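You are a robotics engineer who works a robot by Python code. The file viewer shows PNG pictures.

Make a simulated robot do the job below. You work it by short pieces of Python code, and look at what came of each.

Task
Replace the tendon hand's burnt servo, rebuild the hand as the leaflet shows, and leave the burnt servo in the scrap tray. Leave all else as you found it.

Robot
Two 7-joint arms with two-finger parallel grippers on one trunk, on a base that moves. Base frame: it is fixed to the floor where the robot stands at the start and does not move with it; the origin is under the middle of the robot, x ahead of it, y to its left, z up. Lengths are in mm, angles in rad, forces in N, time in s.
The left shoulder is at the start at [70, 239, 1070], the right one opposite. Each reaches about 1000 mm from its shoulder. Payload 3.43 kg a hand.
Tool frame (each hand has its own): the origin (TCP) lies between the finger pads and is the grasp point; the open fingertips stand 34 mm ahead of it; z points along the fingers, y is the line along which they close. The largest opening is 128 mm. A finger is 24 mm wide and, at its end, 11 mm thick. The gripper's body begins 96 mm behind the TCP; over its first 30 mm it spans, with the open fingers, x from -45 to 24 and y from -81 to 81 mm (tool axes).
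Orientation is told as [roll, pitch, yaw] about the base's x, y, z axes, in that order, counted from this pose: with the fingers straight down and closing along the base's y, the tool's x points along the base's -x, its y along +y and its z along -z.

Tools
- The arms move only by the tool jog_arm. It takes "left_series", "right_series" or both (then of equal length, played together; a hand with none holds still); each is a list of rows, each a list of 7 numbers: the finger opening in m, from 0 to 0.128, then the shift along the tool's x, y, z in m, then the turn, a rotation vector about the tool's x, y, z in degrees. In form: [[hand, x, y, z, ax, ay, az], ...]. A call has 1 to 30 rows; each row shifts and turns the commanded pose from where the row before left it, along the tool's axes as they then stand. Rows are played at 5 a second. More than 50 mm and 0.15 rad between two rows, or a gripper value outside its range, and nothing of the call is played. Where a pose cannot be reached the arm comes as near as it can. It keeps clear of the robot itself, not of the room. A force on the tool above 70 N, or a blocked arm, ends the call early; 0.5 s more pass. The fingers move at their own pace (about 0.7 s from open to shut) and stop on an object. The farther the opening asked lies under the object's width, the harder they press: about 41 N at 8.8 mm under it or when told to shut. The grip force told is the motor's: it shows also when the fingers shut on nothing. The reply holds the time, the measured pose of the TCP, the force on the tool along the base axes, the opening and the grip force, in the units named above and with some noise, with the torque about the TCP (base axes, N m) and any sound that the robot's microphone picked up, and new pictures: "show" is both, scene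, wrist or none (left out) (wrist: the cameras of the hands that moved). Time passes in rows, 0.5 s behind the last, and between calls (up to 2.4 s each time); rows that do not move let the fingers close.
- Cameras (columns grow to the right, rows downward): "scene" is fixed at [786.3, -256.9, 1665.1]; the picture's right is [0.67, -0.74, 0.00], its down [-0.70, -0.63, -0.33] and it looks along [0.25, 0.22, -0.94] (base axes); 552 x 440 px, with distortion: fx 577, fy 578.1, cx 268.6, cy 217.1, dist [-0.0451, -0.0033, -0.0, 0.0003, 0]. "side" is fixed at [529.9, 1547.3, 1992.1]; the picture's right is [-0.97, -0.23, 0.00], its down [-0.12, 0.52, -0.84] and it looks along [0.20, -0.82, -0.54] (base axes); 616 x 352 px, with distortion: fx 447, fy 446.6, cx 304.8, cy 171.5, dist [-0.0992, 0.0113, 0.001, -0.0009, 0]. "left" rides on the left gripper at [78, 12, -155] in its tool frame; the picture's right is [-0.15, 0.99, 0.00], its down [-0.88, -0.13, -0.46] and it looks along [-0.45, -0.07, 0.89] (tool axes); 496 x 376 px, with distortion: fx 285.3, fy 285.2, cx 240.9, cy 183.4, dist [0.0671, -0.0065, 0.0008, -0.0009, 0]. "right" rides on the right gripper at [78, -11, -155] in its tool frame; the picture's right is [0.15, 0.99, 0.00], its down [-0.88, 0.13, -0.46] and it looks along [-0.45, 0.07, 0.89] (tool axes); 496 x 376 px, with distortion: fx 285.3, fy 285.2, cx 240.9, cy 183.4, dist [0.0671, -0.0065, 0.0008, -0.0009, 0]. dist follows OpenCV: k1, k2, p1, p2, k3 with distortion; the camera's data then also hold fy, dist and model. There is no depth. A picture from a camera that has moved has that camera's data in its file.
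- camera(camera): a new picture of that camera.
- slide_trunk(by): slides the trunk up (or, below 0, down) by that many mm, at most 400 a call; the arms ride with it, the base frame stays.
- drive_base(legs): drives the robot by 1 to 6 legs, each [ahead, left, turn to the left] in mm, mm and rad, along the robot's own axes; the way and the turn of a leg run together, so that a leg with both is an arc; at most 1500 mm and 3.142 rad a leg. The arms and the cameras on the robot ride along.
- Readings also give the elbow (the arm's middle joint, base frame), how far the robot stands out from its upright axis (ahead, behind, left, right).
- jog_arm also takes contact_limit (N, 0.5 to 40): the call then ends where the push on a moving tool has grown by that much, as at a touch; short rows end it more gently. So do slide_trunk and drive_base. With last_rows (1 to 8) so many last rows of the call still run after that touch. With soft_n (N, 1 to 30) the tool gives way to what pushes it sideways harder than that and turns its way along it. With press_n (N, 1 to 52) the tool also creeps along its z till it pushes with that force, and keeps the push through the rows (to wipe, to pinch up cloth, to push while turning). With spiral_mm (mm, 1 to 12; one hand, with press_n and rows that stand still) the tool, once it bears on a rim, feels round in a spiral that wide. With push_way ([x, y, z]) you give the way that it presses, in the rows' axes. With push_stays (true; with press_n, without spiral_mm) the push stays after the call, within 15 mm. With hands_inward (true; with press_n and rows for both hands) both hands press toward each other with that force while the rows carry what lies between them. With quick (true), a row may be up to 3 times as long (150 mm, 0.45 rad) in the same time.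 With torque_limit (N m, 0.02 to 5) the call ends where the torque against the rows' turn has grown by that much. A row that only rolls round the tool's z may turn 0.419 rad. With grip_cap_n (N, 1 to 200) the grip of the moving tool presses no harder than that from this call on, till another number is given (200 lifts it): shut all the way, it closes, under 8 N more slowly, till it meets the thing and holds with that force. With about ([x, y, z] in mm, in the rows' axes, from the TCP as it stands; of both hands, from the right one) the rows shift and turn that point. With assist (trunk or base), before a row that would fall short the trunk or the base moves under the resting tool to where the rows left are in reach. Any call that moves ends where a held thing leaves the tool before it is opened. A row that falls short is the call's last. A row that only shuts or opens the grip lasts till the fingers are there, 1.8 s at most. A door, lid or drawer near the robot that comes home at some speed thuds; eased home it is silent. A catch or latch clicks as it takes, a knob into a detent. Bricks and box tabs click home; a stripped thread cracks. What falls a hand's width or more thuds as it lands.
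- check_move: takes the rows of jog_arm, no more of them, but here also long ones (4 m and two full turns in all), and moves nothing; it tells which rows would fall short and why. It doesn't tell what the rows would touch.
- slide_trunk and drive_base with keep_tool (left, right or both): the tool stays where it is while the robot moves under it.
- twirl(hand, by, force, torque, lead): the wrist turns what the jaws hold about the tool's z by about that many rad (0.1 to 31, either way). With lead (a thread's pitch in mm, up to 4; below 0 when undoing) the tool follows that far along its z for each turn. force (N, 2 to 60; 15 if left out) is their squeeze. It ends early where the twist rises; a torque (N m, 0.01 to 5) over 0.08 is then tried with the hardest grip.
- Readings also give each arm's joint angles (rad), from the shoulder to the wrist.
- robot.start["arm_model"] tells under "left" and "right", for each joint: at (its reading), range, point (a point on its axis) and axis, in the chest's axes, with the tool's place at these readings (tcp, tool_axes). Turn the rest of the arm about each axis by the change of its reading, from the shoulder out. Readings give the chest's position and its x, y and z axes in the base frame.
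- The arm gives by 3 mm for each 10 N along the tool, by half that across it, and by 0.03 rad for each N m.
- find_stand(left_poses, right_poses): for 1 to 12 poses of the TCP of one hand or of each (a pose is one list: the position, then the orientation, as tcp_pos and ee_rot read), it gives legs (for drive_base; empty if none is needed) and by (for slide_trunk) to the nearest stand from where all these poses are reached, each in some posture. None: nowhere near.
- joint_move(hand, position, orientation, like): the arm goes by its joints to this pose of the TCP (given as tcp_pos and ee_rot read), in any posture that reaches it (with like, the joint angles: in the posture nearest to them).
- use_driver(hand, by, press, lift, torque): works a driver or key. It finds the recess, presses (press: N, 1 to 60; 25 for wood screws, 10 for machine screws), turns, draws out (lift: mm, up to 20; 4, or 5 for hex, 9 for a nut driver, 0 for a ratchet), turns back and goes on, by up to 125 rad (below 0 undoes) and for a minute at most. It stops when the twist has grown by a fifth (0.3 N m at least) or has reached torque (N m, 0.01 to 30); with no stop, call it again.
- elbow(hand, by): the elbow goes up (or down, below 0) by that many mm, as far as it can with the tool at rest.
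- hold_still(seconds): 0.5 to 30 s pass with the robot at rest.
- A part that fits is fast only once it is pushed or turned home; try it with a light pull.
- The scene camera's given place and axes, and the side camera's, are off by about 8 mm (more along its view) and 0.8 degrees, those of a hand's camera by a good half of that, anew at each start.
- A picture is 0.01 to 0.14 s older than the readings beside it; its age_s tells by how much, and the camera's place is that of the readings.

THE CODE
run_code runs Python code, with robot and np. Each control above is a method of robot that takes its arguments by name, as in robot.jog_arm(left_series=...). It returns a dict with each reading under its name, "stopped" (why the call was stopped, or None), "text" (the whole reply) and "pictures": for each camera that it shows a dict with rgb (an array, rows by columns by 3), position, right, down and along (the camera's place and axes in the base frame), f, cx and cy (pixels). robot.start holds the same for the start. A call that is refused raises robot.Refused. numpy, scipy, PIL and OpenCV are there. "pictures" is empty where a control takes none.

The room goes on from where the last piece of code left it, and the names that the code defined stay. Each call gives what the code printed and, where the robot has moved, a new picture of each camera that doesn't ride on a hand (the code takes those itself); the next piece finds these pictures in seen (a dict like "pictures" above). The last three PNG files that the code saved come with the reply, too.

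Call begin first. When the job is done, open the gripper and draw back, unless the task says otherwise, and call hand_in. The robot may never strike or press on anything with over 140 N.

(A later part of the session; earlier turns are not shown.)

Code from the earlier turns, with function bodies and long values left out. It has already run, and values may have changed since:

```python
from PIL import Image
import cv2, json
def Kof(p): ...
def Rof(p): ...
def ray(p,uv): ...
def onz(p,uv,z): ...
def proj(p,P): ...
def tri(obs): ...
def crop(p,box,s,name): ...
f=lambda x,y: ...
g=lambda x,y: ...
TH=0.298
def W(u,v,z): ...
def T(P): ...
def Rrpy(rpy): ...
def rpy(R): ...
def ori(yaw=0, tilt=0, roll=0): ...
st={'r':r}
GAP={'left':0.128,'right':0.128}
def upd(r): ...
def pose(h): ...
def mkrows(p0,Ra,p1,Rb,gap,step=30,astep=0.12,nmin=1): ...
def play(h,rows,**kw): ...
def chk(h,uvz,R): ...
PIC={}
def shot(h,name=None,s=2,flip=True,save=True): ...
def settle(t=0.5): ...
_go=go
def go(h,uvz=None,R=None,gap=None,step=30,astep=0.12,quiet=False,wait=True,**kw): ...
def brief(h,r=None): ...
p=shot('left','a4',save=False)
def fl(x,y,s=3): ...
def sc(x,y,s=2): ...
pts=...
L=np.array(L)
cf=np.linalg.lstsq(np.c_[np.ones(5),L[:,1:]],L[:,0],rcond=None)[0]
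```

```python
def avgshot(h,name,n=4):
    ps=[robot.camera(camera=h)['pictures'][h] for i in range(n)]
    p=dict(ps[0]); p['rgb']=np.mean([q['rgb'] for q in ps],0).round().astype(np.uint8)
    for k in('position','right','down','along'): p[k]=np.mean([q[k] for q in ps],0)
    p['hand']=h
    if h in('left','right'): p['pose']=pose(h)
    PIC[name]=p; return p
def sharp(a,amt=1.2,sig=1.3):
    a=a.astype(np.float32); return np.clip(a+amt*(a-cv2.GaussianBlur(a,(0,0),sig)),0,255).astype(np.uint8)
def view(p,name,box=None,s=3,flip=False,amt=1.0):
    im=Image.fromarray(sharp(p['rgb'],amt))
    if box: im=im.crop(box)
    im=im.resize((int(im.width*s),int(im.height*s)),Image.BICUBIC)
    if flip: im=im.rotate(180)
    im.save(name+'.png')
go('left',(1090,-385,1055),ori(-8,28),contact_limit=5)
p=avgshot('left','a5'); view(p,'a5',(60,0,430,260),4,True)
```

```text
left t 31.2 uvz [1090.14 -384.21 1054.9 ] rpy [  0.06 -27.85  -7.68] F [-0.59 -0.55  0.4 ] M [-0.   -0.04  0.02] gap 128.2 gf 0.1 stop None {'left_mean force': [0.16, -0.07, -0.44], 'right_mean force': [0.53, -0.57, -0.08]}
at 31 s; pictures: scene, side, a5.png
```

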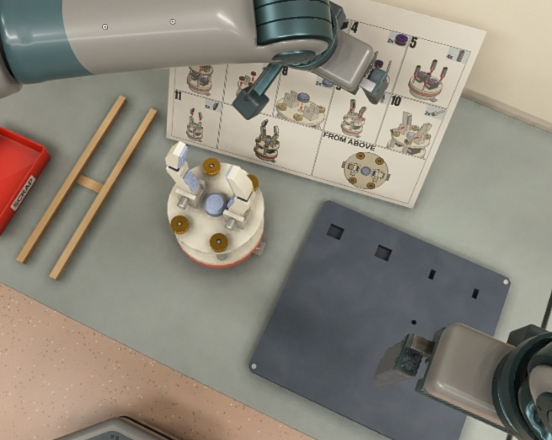

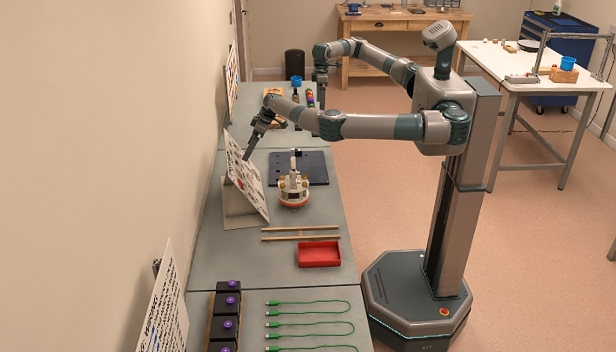

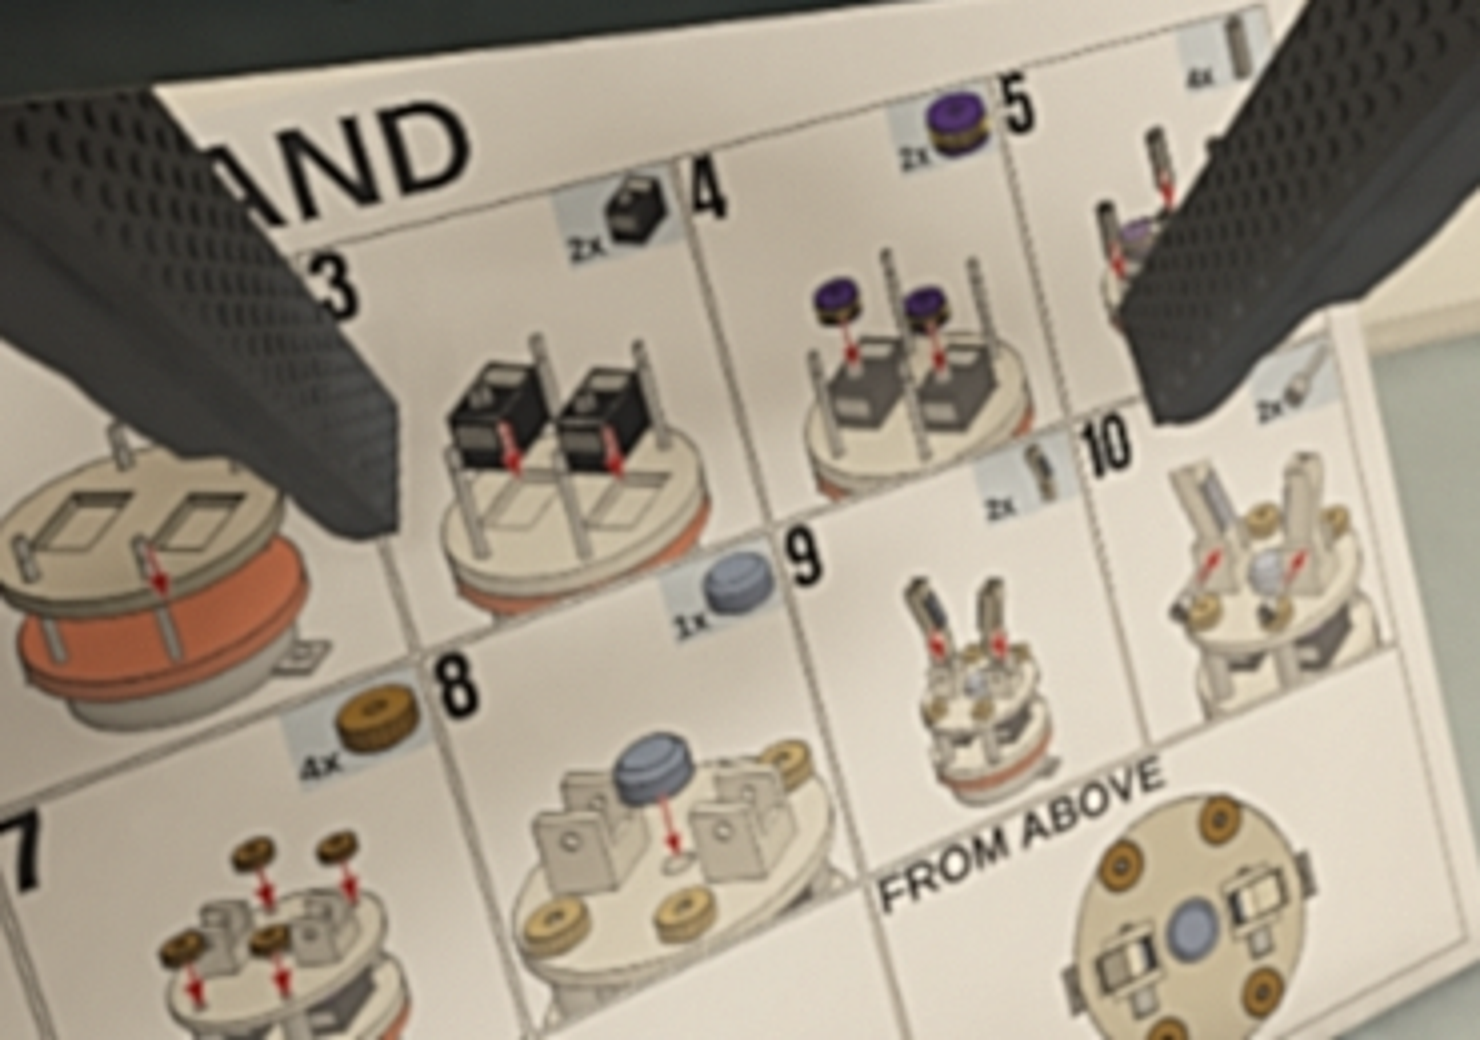

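```python
go('left',(1020,-330,1160),ori(0,20))
go('left',(780,-290,1160),ori(0,20))
chk('left',(780,-290,930),ori(0,45))
go('left',(770,-290,1000),ori(0,40))
p=avgshot('left','b1'); view(p,'b1',(60,0,430,260),4,True)
go('left',(785,-290,915),ori(0,55),contact_limit=5)
p=avgshot('left','b2'); view(p,'b2',(60,0,430,260),4,True)
```

```text
left t 33.8 uvz [1019.62 -327.71 1159.9 ] rpy [ -0.06 -19.88  -0.52] F [-0.07  0.12 -0.1 ] M [ 0.01 -0.03  0.03] gap 128.2 gf 0.0 stop None {'left_mean force': [-0.09, -0.08, 0.29], 'right_mean force': [0.28, 0.07, -0.21]}
left t 36.9 uvz [ 779.38 -291.79 1158.8 ] rpy [  0.06 -20.17  -0.17] F [-0.34 -0.42  0.5 ] M [0.   0.04 0.  ] gap 128.2 gf 0.0 stop None {'left_mean force': [0.27, -0.21, 0.0], 'right_mean force': [-0.11, 0.01, -0.47]}
every row is in reach
left t 39.6 uvz [ 770.37 -290.8   999.  ] rpy [ -0.17 -39.88   0.46] F [ 0.07 -0.44  0.6 ] M [-0.01 -0.04 -0.02] gap 128.2 gf 0.1 stop None {'left_mean force': [-0.26, -0.04, 0.32], 'right_mean force': [0.25, 0.1, -0.1]}
left t 44.0 uvz [ 785.65 -290.79  915.8 ] rpy [ -0.29 -55.18   0.06] F [0.21 0.35 0.2 ] M [ 0.02 -0.04  0.01] gap 128.2 gf 0.1 stop None {'left_mean force': [-0.03, 0.07, -0.04], 'right_mean force': [0.0, -0.01, -0.28]}
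at 44 s; pictures: scene, side, b1.png, b2.png
```

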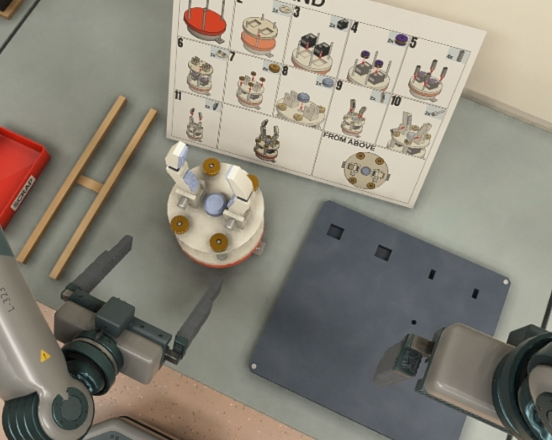

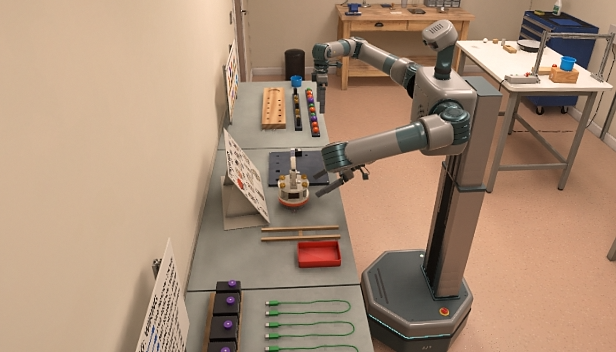

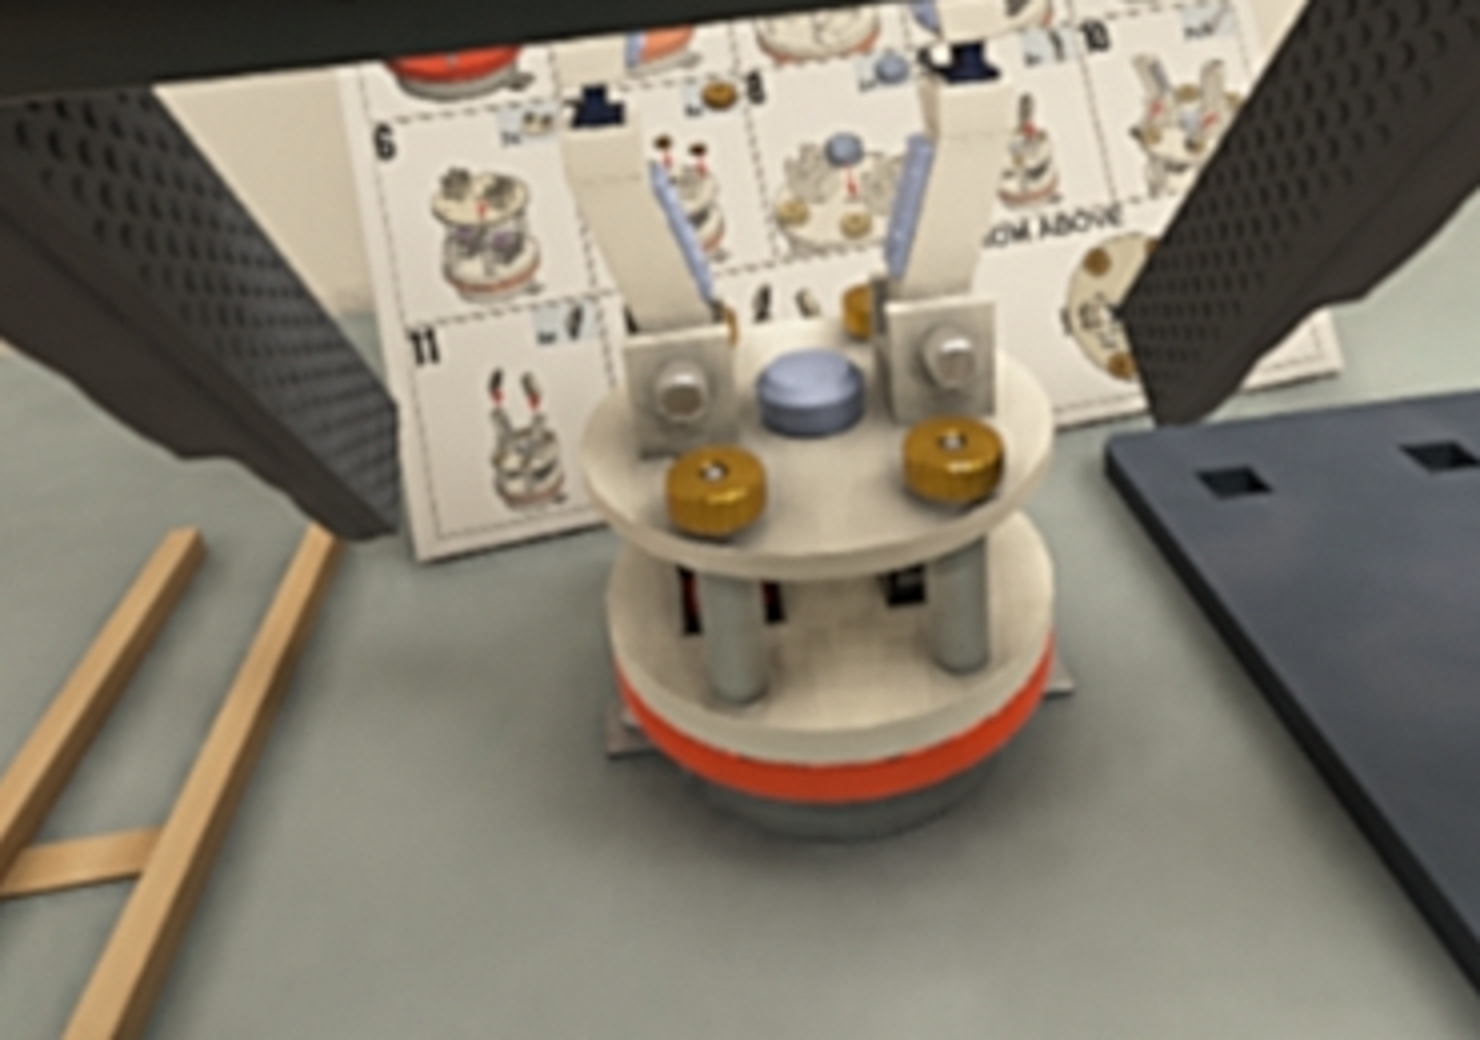

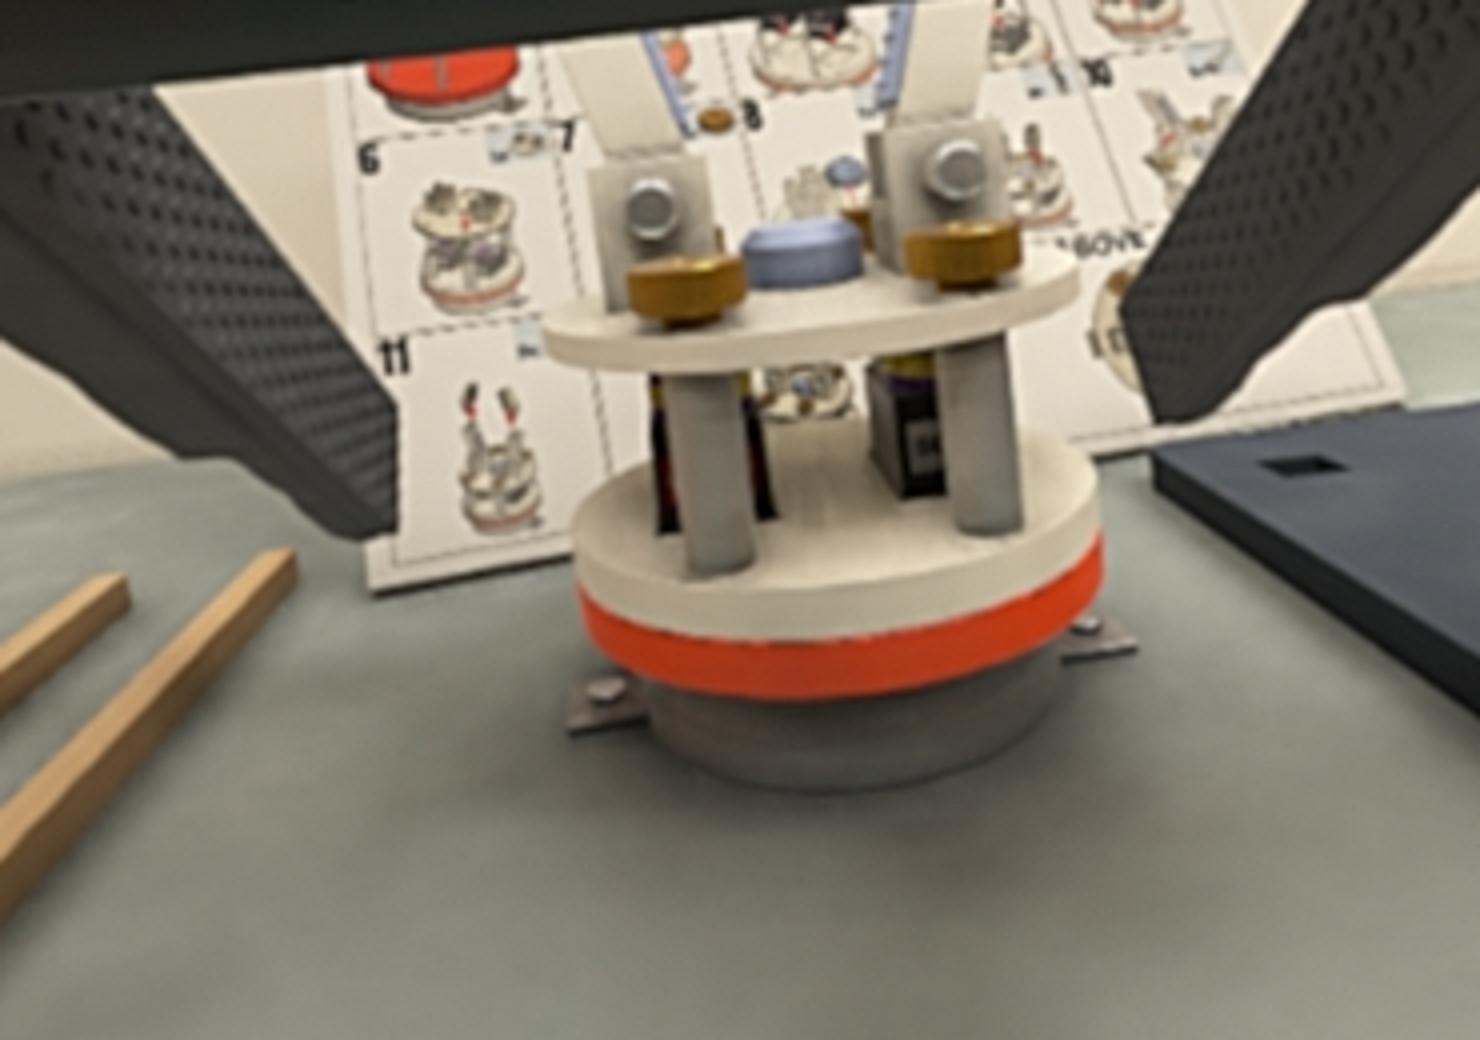

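```python
go('left',(760,-290,1060),ori(0,60))
p=avgshot('left','b3'); view(p,'b3',(60,0,430,260),4,True)
go('left',(760,-200,1100),ori(-30,30))
go('left',(840,-160,1030),ori(-60,30))
p=avgshot('left','b4'); view(p,'b4',(60,0,430,260),4,True)
chk('left',(900,-180,920),ori(-90,50))
go('left',(900,-150,1000),ori(-90,40))
p=avgshot('left','b5')
go('left',(900,-165,910),ori(-90,55),contact_limit=5)
p=avgshot('left','b6'); view(p,'b6',(60,0,430,260),4,True)
```

```text
left t 46.1 uvz [ 761.53 -289.97 1061.6 ] rpy [  0.06 -59.93   0.17] F [ 0.1  -0.03  0.2 ] M [-0.01  0.    0.  ] gap 128.2 gf 0.2 stop None {'left_mean force': [-0.1, -0.15, -0.34], 'right_mean force': [0.04, 0.12, -0.41]}
{'left hand out of reach, approached as far as the arm can': 'row 3 (row 3: joint 4 at its end (1 is at the shoulder); short by 8.0 mm and 0.052 rad)'}
left t 47.8 uvz [ 761.49 -257.74 1074.2 ] rpy [  3.38 -49.22 -13.24] F [-0.29  0.09 -0.1 ] M [-0.01 -0.01 -0.02] gap 128.2 gf 0.1 stop None {'left_mean force': [0.06, 0.36, -0.18], 'right_mean force': [0.2, -0.06, 0.25]}
left t 50.6 uvz [ 839.53 -162.03 1028.4 ] rpy [  0.06 -29.91 -59.99] F [ 0.68 -0.52  0.6 ] M [ 0.    0.01 -0.02] gap 128.2 gf 0.1 stop None {'left_mean force': [0.05, 0.03, -0.29], 'right_mean force': [0.32, -0.29, 0.09]}
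every row is in reach
left t 52.8 uvz [ 898.29 -149.85 1000.1 ] rpy [  0.06 -40.05 -89.9 ] F [ 0.45 -0.24 -0.1 ] M [ 0.01 -0.01  0.01] gap 128.2 gf 0.1 stop None {'left_mean force': [0.0, 0.26, -0.01], 'right_mean force': [0.06, 0.31, 0.06]}
left t 58.4 uvz [ 902.73 -163.35  911.6 ] rpy [ -0.29 -54.72 -89.95] F [0.02 0.41 0.4 ] M [ 0.01 -0.    0.  ] gap 128.2 gf 0.0 stop None {'left_mean force': [-0.1, 0.09, -0.05], 'right_mean force': [-0.67, -0.13, -0.01]}
at 58 s; pictures: scene, side, b3.png, b4.png, b6.png
```

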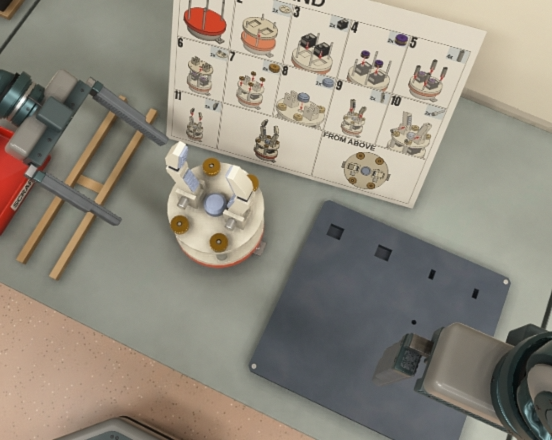

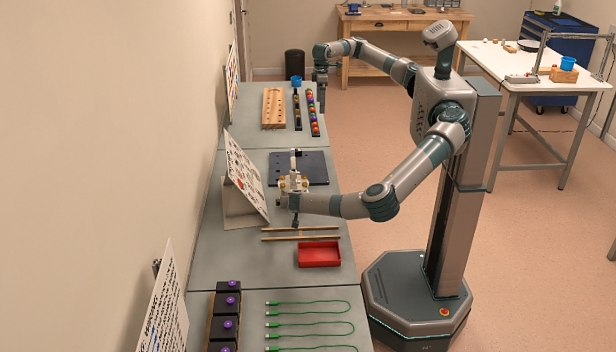

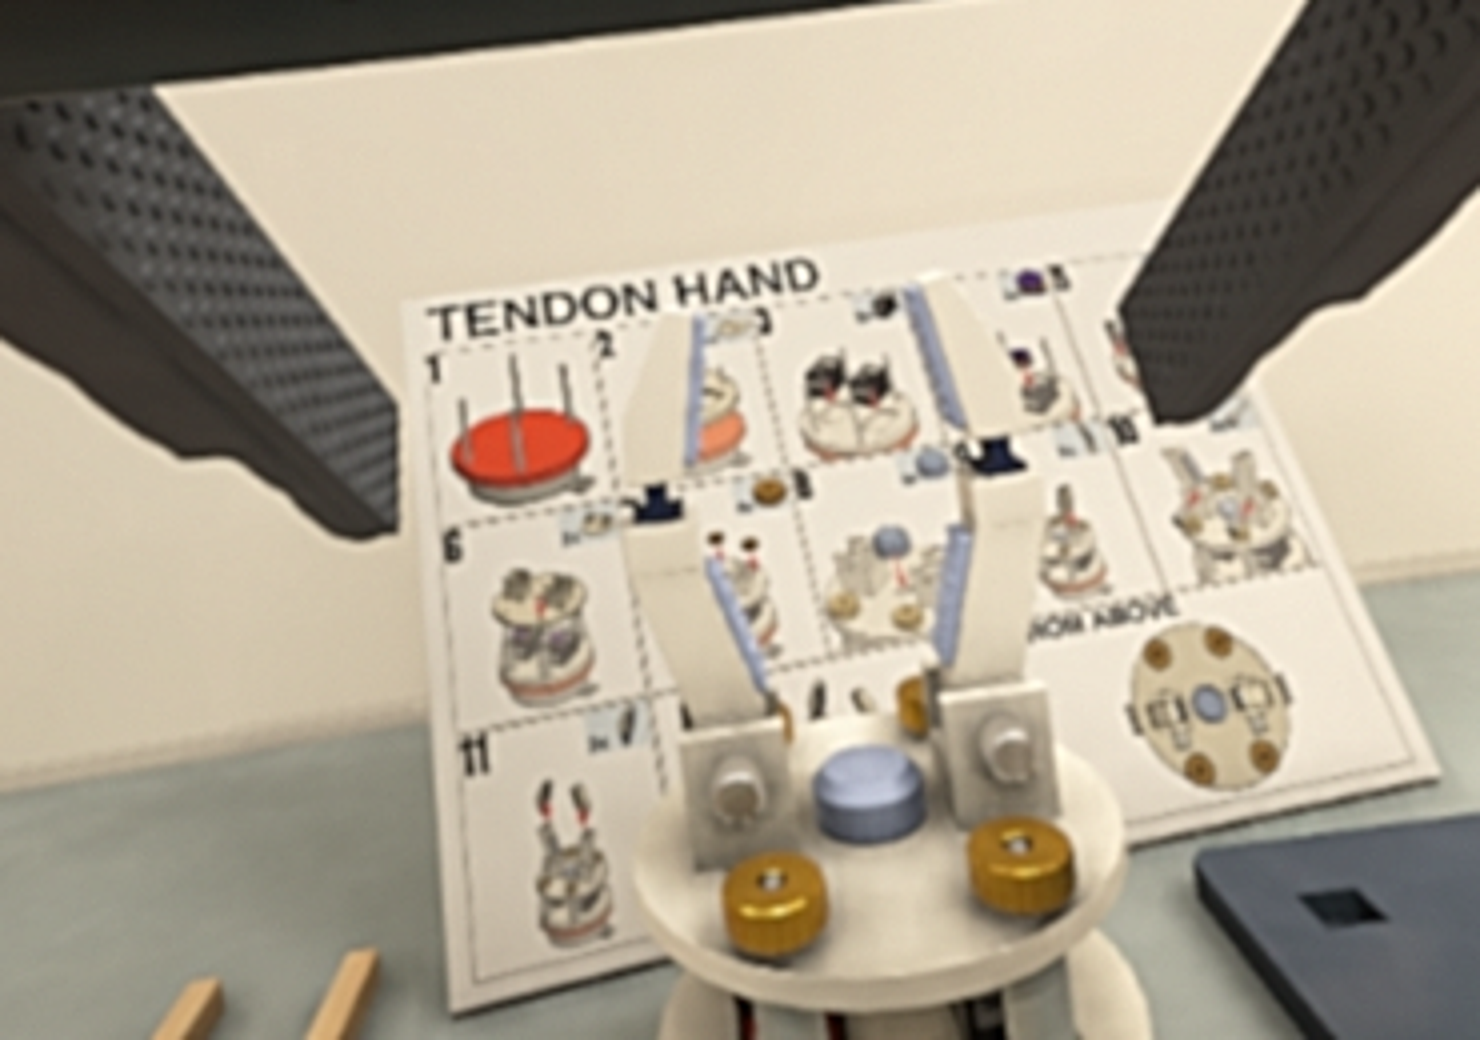

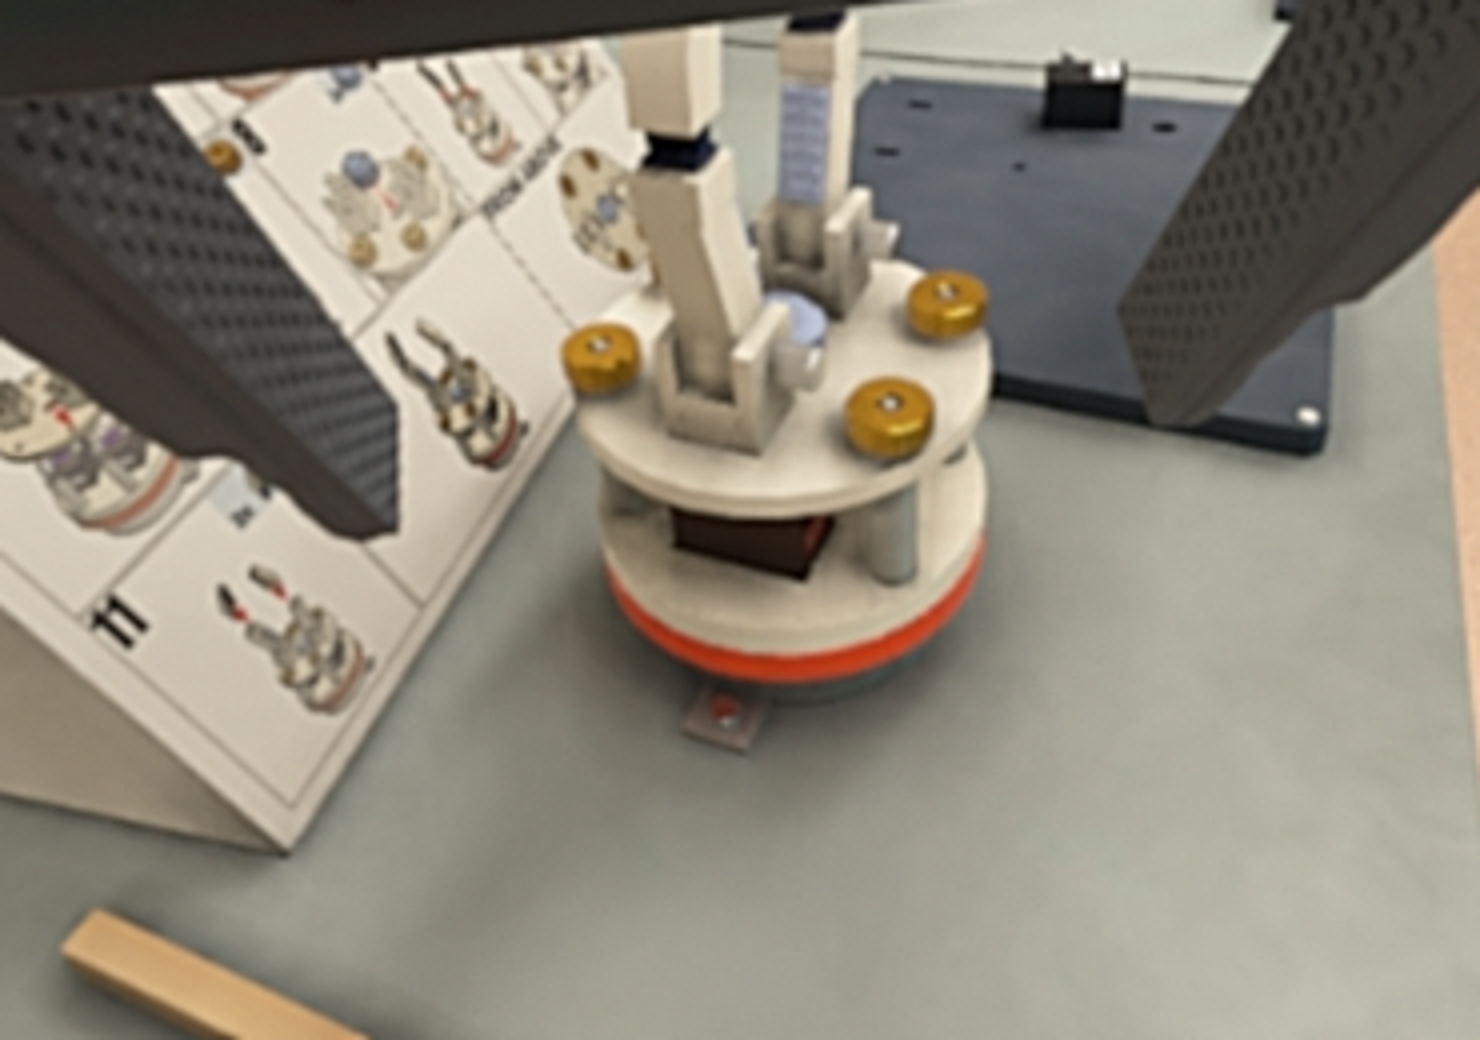

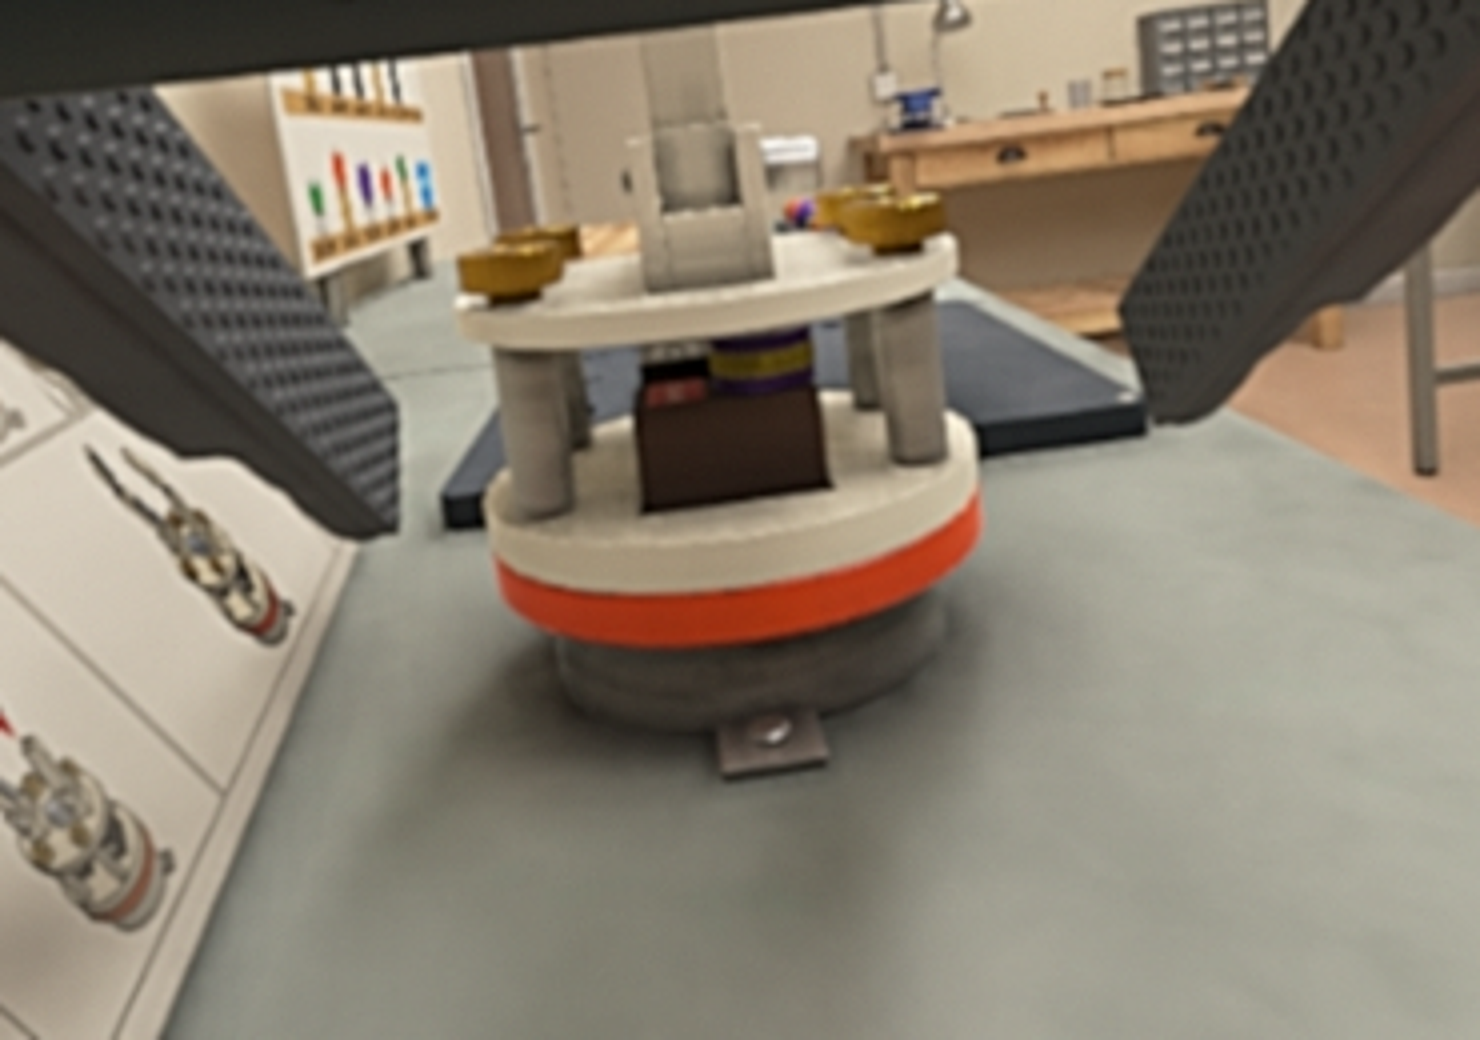

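```python
class Halt(Exception): pass
def extras(r): return {k:v for k,v in r.items() if k not in robot.start and 'joints allow' not in k and 'mean force' not in k}
def play(h,rows,ok=False,**kw):
    for i in range(0,len(rows),30):
        r=upd(robot.jog_arm(**{h+'_series':rows[i:i+30]},**kw)); GAP[h]=rows[-1][0]
        ex=extras(r)
        if ex: print('EXTRA',ex)
        if r['stopped'] or any('reach' in k for k in ex):
            print('STOPPED',r['stopped'])
            if not ok: brief(h); raise Halt()
            break
    return r
def brief(h,r=None):
    r=r or st['r']; p=T(r[h+'_tcp_pos']); e=np.degrees(np.array(r[h+'_ee_rot'])-[0,0,TH]); e[2]=(e[2]+180)%360-180
    F=r.get(h+'_mean force',r[h+'_contact_force'])
    print(h[0],'t',r['t'],'uvz',p,'rpy',e,'F',T(F),'M',T(r[h+'_wrist_torque']),'gap',r[h+'_finger_gap'],'gf',r[h+'_finger_force'],'j7',r[h+'_joint angles'][6])
def go(h,uvz=None,R=None,gap=None,step=30,astep=0.12,quiet=False,wait=True,**kw):
    p0,Ra=pose(h); p1=p0 if uvz is None else W(*uvz); Rb=Ra if R is None else R
    r=play(h,mkrows(p0,Ra,p1,Rb,GAP[h] if gap is None else gap/1000,step,astep),**kw)
    if wait: settle()
    if not quiet: brief(h)
    return r
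go('left',(900,-150,1130),ori(-90,20)); avgshot('left','b7')
go('left',(900,-290,1130),ori(-90,0)); avgshot('left','b8')
go('left',(920,-300,1130),ori(-45,0)); avgshot('left','b9')
go('left',(920,-330,1130),ori(0,0)); avgshot('left','b10')
go('left',(920,-300,1130),ori(45,0)); avgshot('left','b11')
def sheet(names,out,cols=2,s=1.5,box=(0,0,496,280)):
    ims=[Image.fromarray(PIC[n]['rgb']).crop(box) for n in names]; w,h=ims[0].size; w2,h2=int(w*s),int(h*s)
    S=Image.new('RGB',(w2*cols,h2*((len(ims)+cols-1)//cols)))
    for i,im in enumerate(ims): S.paste(im.resize((w2,h2),Image.BICUBIC),(w2*(i%cols),h2*(i//cols)))
    S.save(out+'.png')
sheet(['b5','b7','b8','b9','b10','b11'],'sh')
```

```text
l t 61.0 uvz [ 898.83 -148.45 1129.4 ] rpy [ -0.29 -20.63 -89.5 ] F [-0.11  0.03 -0.07] M [0.01 0.04 0.  ] gap 128.2 gf 0.0 j7 -0.702
l t 63.1 uvz [ 900.88 -290.61 1129.  ] rpy [  0.34   0.29 -89.95] F [-0.24 -0.19  0.04] M [-0.02 -0.03  0.01] gap 128.2 gf 0.1 j7 -0.433
l t 66.3 uvz [ 917.66 -299.33 1129.  ] rpy [  0.11  -0.06 -45.26] F [-0.05  0.28  0.05] M [0.01 0.02 0.01] gap 128.2 gf 0.0 j7 0.243
l t 68.8 uvz [ 919.04 -329.25 1132.3 ] rpy [0.23 0.34 0.  ] F [-0.07  0.06 -0.55] M [-0.01 -0.01  0.04] gap 128.2 gf 0.1 j7 1.021
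l t 71.2 uvz [ 920.79 -300.39 1128.2 ] rpy [-0.34  0.23 44.92] F [ 0.1  -0.39 -0.02] M [-0.01 -0.02  0.03] gap 128.2 gf 0.0 j7 1.812
at 71 s; pictures: scene, side, sh.png
```

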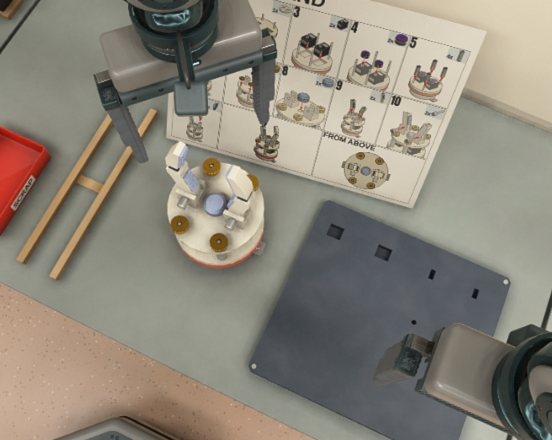

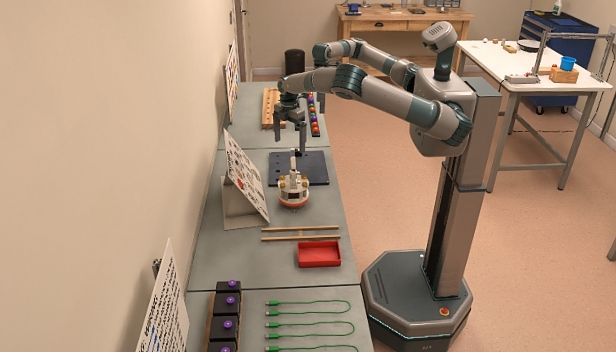

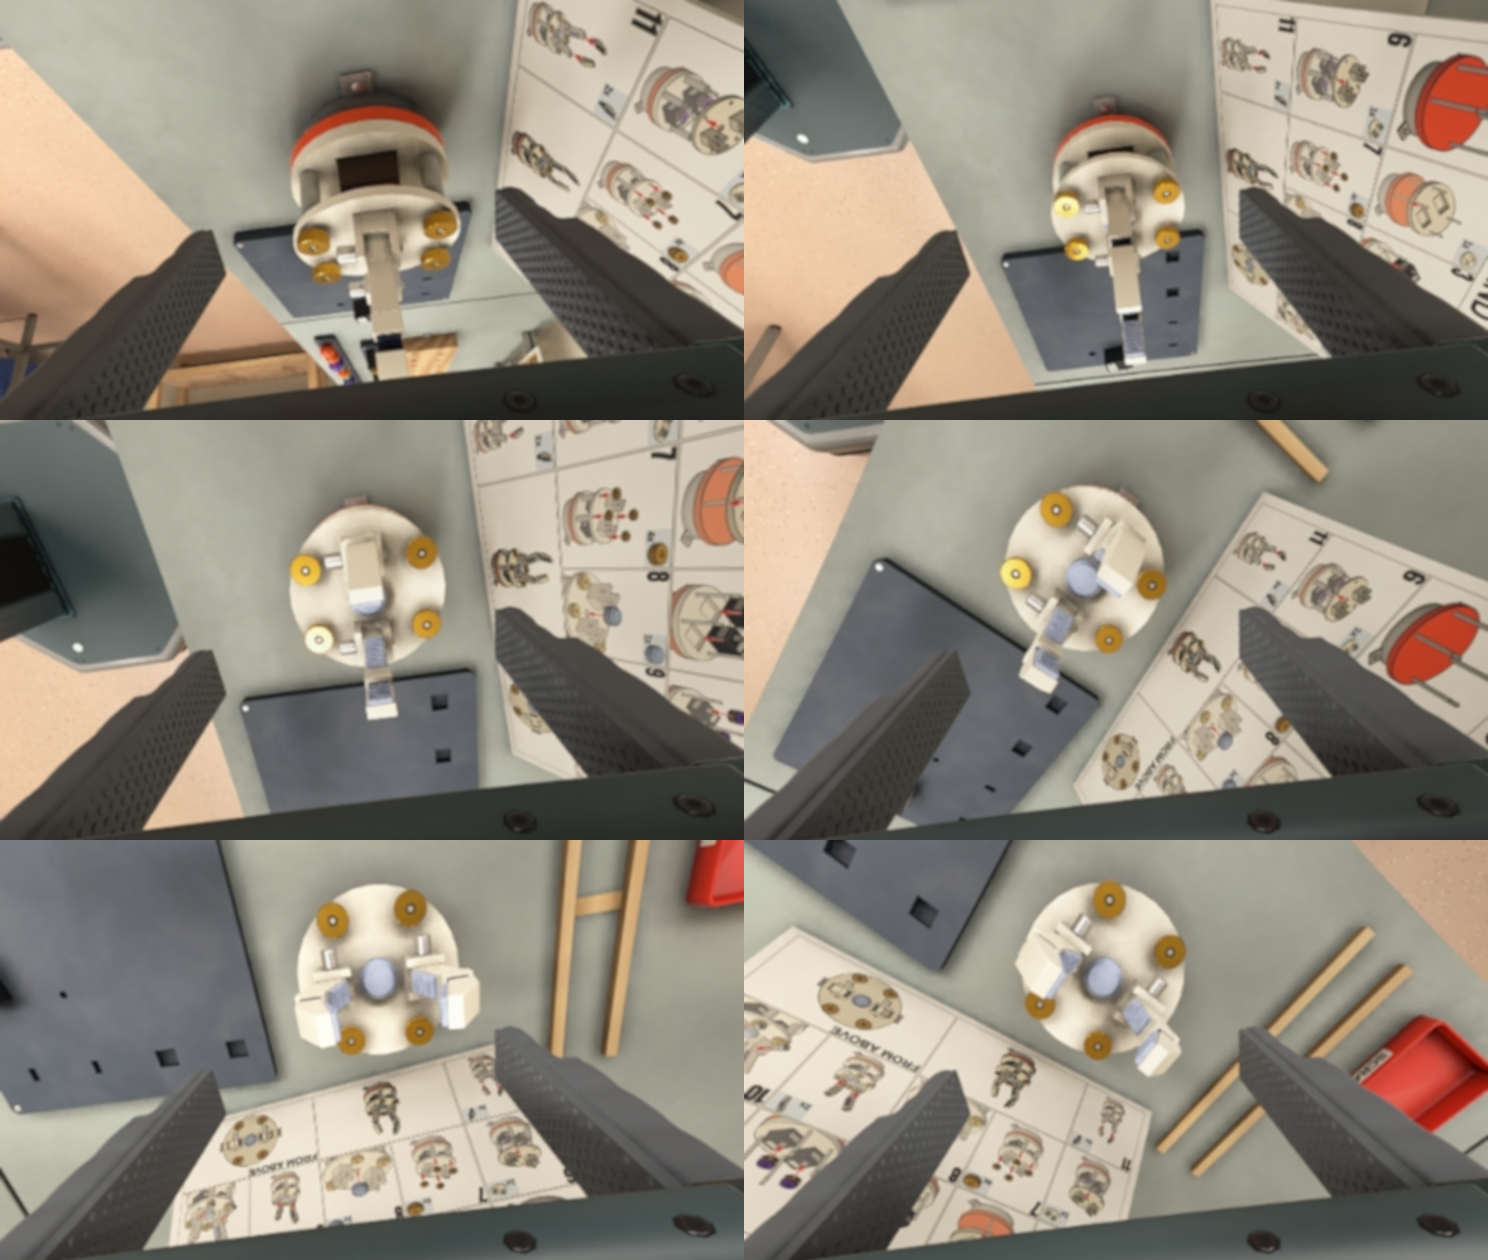

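```python
go('left',(800,0,1150),ori(0,0))
go('right',(920,-300,1130),ori(0,0)); avgshot('right','c1')
go('right',(900,-300,1130),ori(45,0)); avgshot('right','c2')
go('right',(900,-300,1130),ori(-45,0)); avgshot('right','c3')
go('right',(900,-300,1130),ori(-100,0)); avgshot('right','c4')
go('right',(880,-300,1130),ori(-170,0)); avgshot('right','c5')
go('right',(880,-580,1130),ori(-170,0)); avgshot('right','c6')
sheet(['c1','c2','c3','c4','c5','c6'],'sh')
P=np.array([settle()['right_tcp_pos']+st['r']['right_ee_rot'] for i in range(8)]); print(P.std(0)*[1,1,1,1000,1000,1000])
P=np.array([robot.camera(camera='right')['pictures']['right']['position'] for i in range(5)]); print(P)
```

```text
l t 74.4 uvz [ 797.69   -1.58 1152.8 ] rpy [ 0.17 -0.23  0.23] F [0.26 0.07 0.13] M [-0.    0.02  0.01] gap 128.2 gf 0.1 j7 1.007
r t 78.9 uvz [ 919.06 -300.91 1129.1 ] rpy [-0.06  0.   -0.4 ] F [-0.07  0.07  0.22] M [-0.   -0.01 -0.01] gap 127.8 gf 0.0 j7 -1.941
r t 81.6 uvz [ 901.68 -300.59 1129.8 ] rpy [-0.17  0.11 45.09] F [-0.14 -0.42 -0.04] M [ 0.01 -0.   -0.03] gap 127.8 gf 0.1 j7 -2.676
r t 85.4 uvz [ 898.66 -299.87 1130.  ] rpy [ -0.11   0.   -44.81] F [-0.12  0.62  0.27] M [-0.02  0.01  0.01] gap 127.8 gf 0.1 j7 -1.101
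r t 88.2 uvz [ 899.27 -298.91 1130.3 ] rpy [   0.06    0.   -100.21] F [0.1  0.21 0.08] M [0.01 0.02 0.01] gap 127.8 gf 0.0 j7 -0.141
r t 91.6 uvz [ 881.3  -301.23 1128.9 ] rpy [  -0.23   -0.06 -169.94] F [-0.09  0.05 -0.25] M [0. 0. 0.] gap 127.8 gf 0.1 j7 1.121
r t 94.8 uvz [ 879.04 -580.37 1130.3 ] rpy [   0.17    0.06 -170.  ] F [ 0.26  0.35 -0.03] M [-0.03 -0.01 -0.02] gap 127.8 gf 0.0 j7 0.744
[0.   0.   0.03 0.   0.   0.  ]
[[1073.9 -249.9 1286.4]
 [1073.9 -249.9 1286.4]
 [1073.9 -249.9 1286.4]
 [1073.9 -249.9 1286.4]
 [1073.9 -249.9 1286.4]]
at 99 s; pictures: scene, side, sh.png
```

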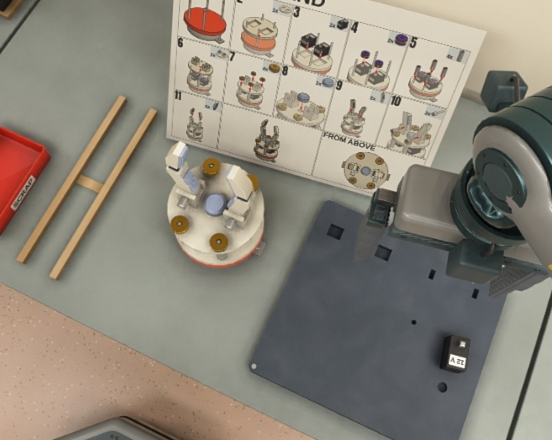

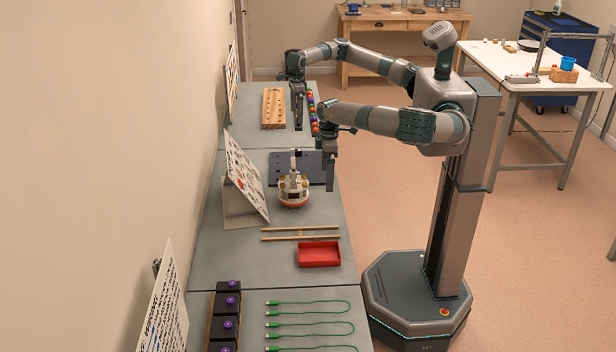

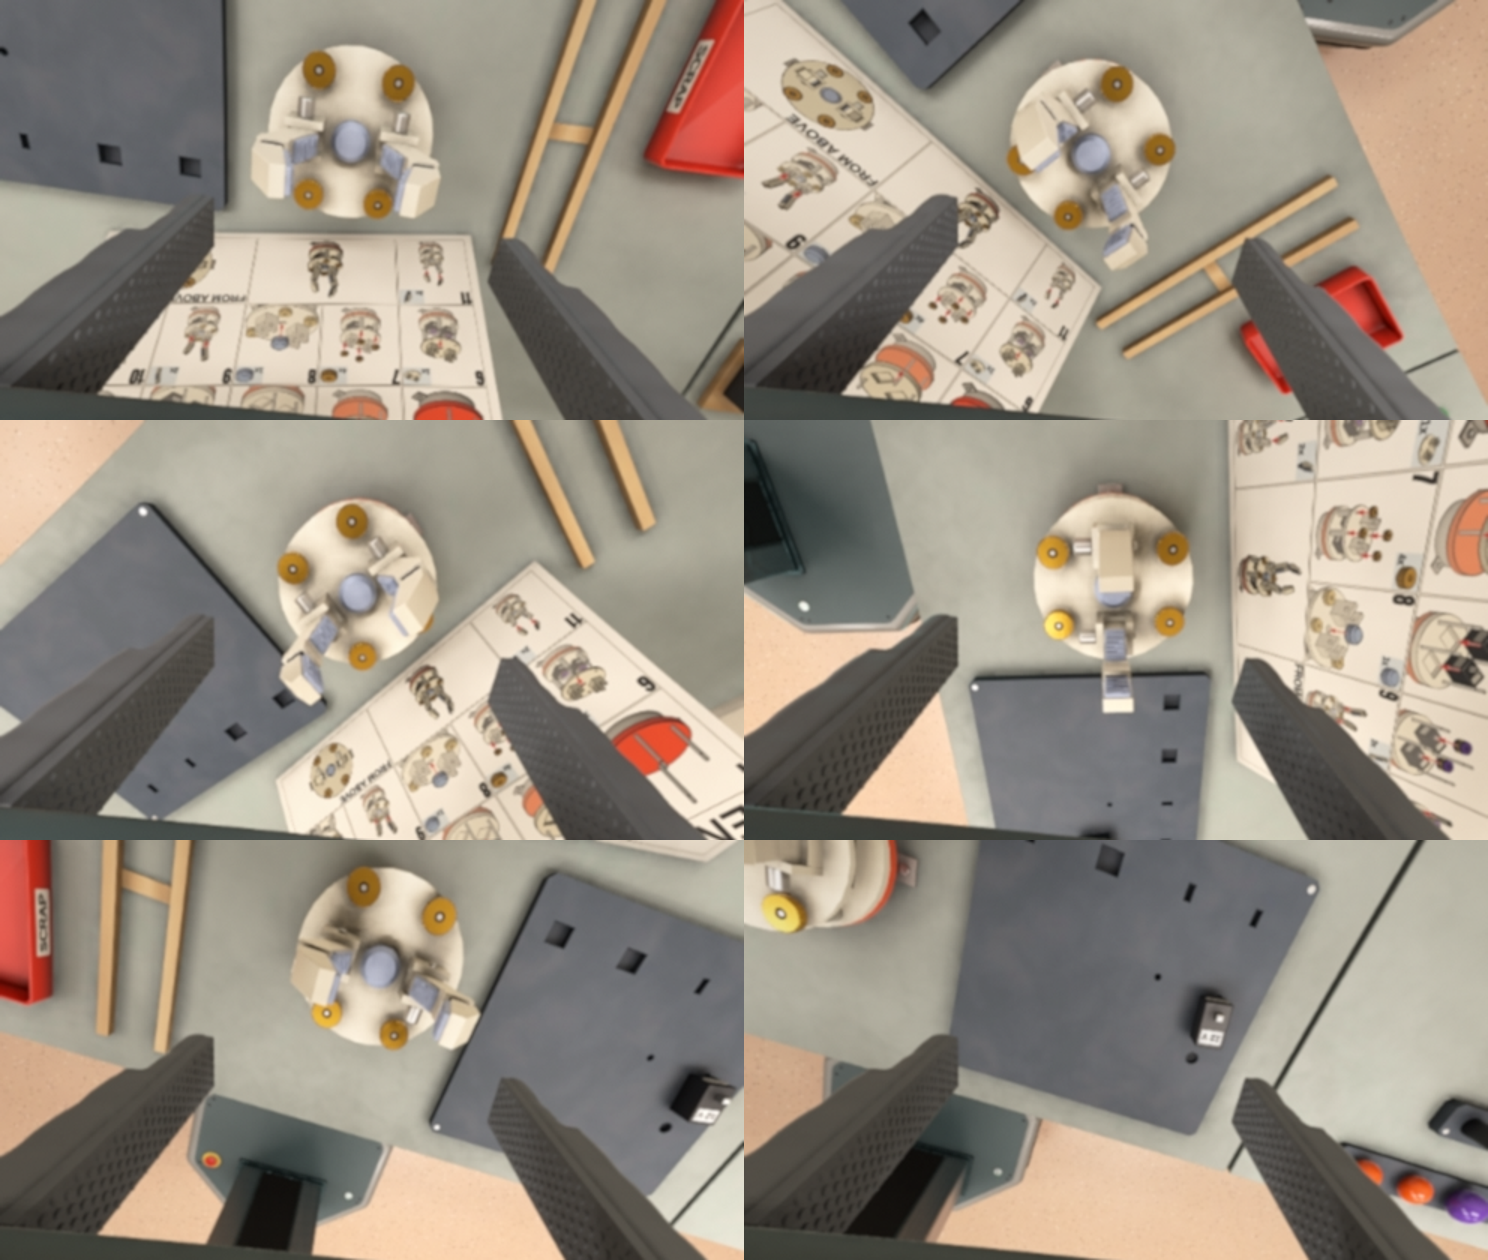

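```python
go('right',(880,-640,1000),ori(-170,0)); avgshot('right','c7')
go('right',(920,-620,950),ori(-90,0)); avgshot('right','c8')
go('right',(950,-640,900),ori(0,0)); avgshot('right','c9')
go('right',(860,-680,900),ori(0,0)); avgshot('right','c10')
go('right',(860,-560,950),ori(60,15),ok=True); avgshot('right','c11')
go('right',(900,-500,930),ori(0,10)); avgshot('right','c12')
sheet(['c7','c8','c9','c10','c11','c12'],'sh')
```

```text
r t 101.5 uvz [ 881.23 -637.95  998.8 ] rpy [   0.17    0.06 -170.  ] F [-0.22  0.02  0.06] M [-0.01 -0.05 -0.04] gap 127.8 gf 0.0 j7 0.618
r t 104.8 uvz [ 920.25 -620.23  950.5 ] rpy [  0.06   0.23 -89.73] F [-0.07  0.02  0.22] M [0.02 0.02 0.  ] gap 127.8 gf 0.1 j7 -0.829
r t 108.6 uvz [ 950.36 -641.41  899.8 ] rpy [ 0.29  0.29 -0.34] F [ 0.03 -0.02 -0.12] M [ 0.01  0.02 -0.01] gap 127.8 gf 0.0 j7 -2.52
r t 110.6 uvz [ 859.75 -679.27  900.2 ] rpy [-0.17 -0.17  0.11] F [ 0.06 -0.02  0.31] M [-0.01 -0.02  0.  ] gap 127.8 gf 0.1 j7 -2.403
EXTRA {'right hand out of reach, approached as far as the arm can': 'row 8 (row 8: joint 7 at its end (1 is at the shoulder); short by 13.0 mm and 0.105 rad)'}
STOPPED None
r t 113.5 uvz [ 859.2  -586.73  938.3 ] rpy [  1.32 -11.52  45.89] F [0.46 0.   0.07] M [ 0.02 -0.02  0.02] gap 127.8 gf 0.1 j7 -2.998
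r t 116.1 uvz [ 900.42 -500.53  929.7 ] rpy [  0.29 -10.2    0.06] F [ 0.1  -0.   -0.21] M [-0.01 -0.01  0.01] gap 127.8 gf 0.1 j7 -1.913
at 116 s; pictures: scene, side, sh.png
```

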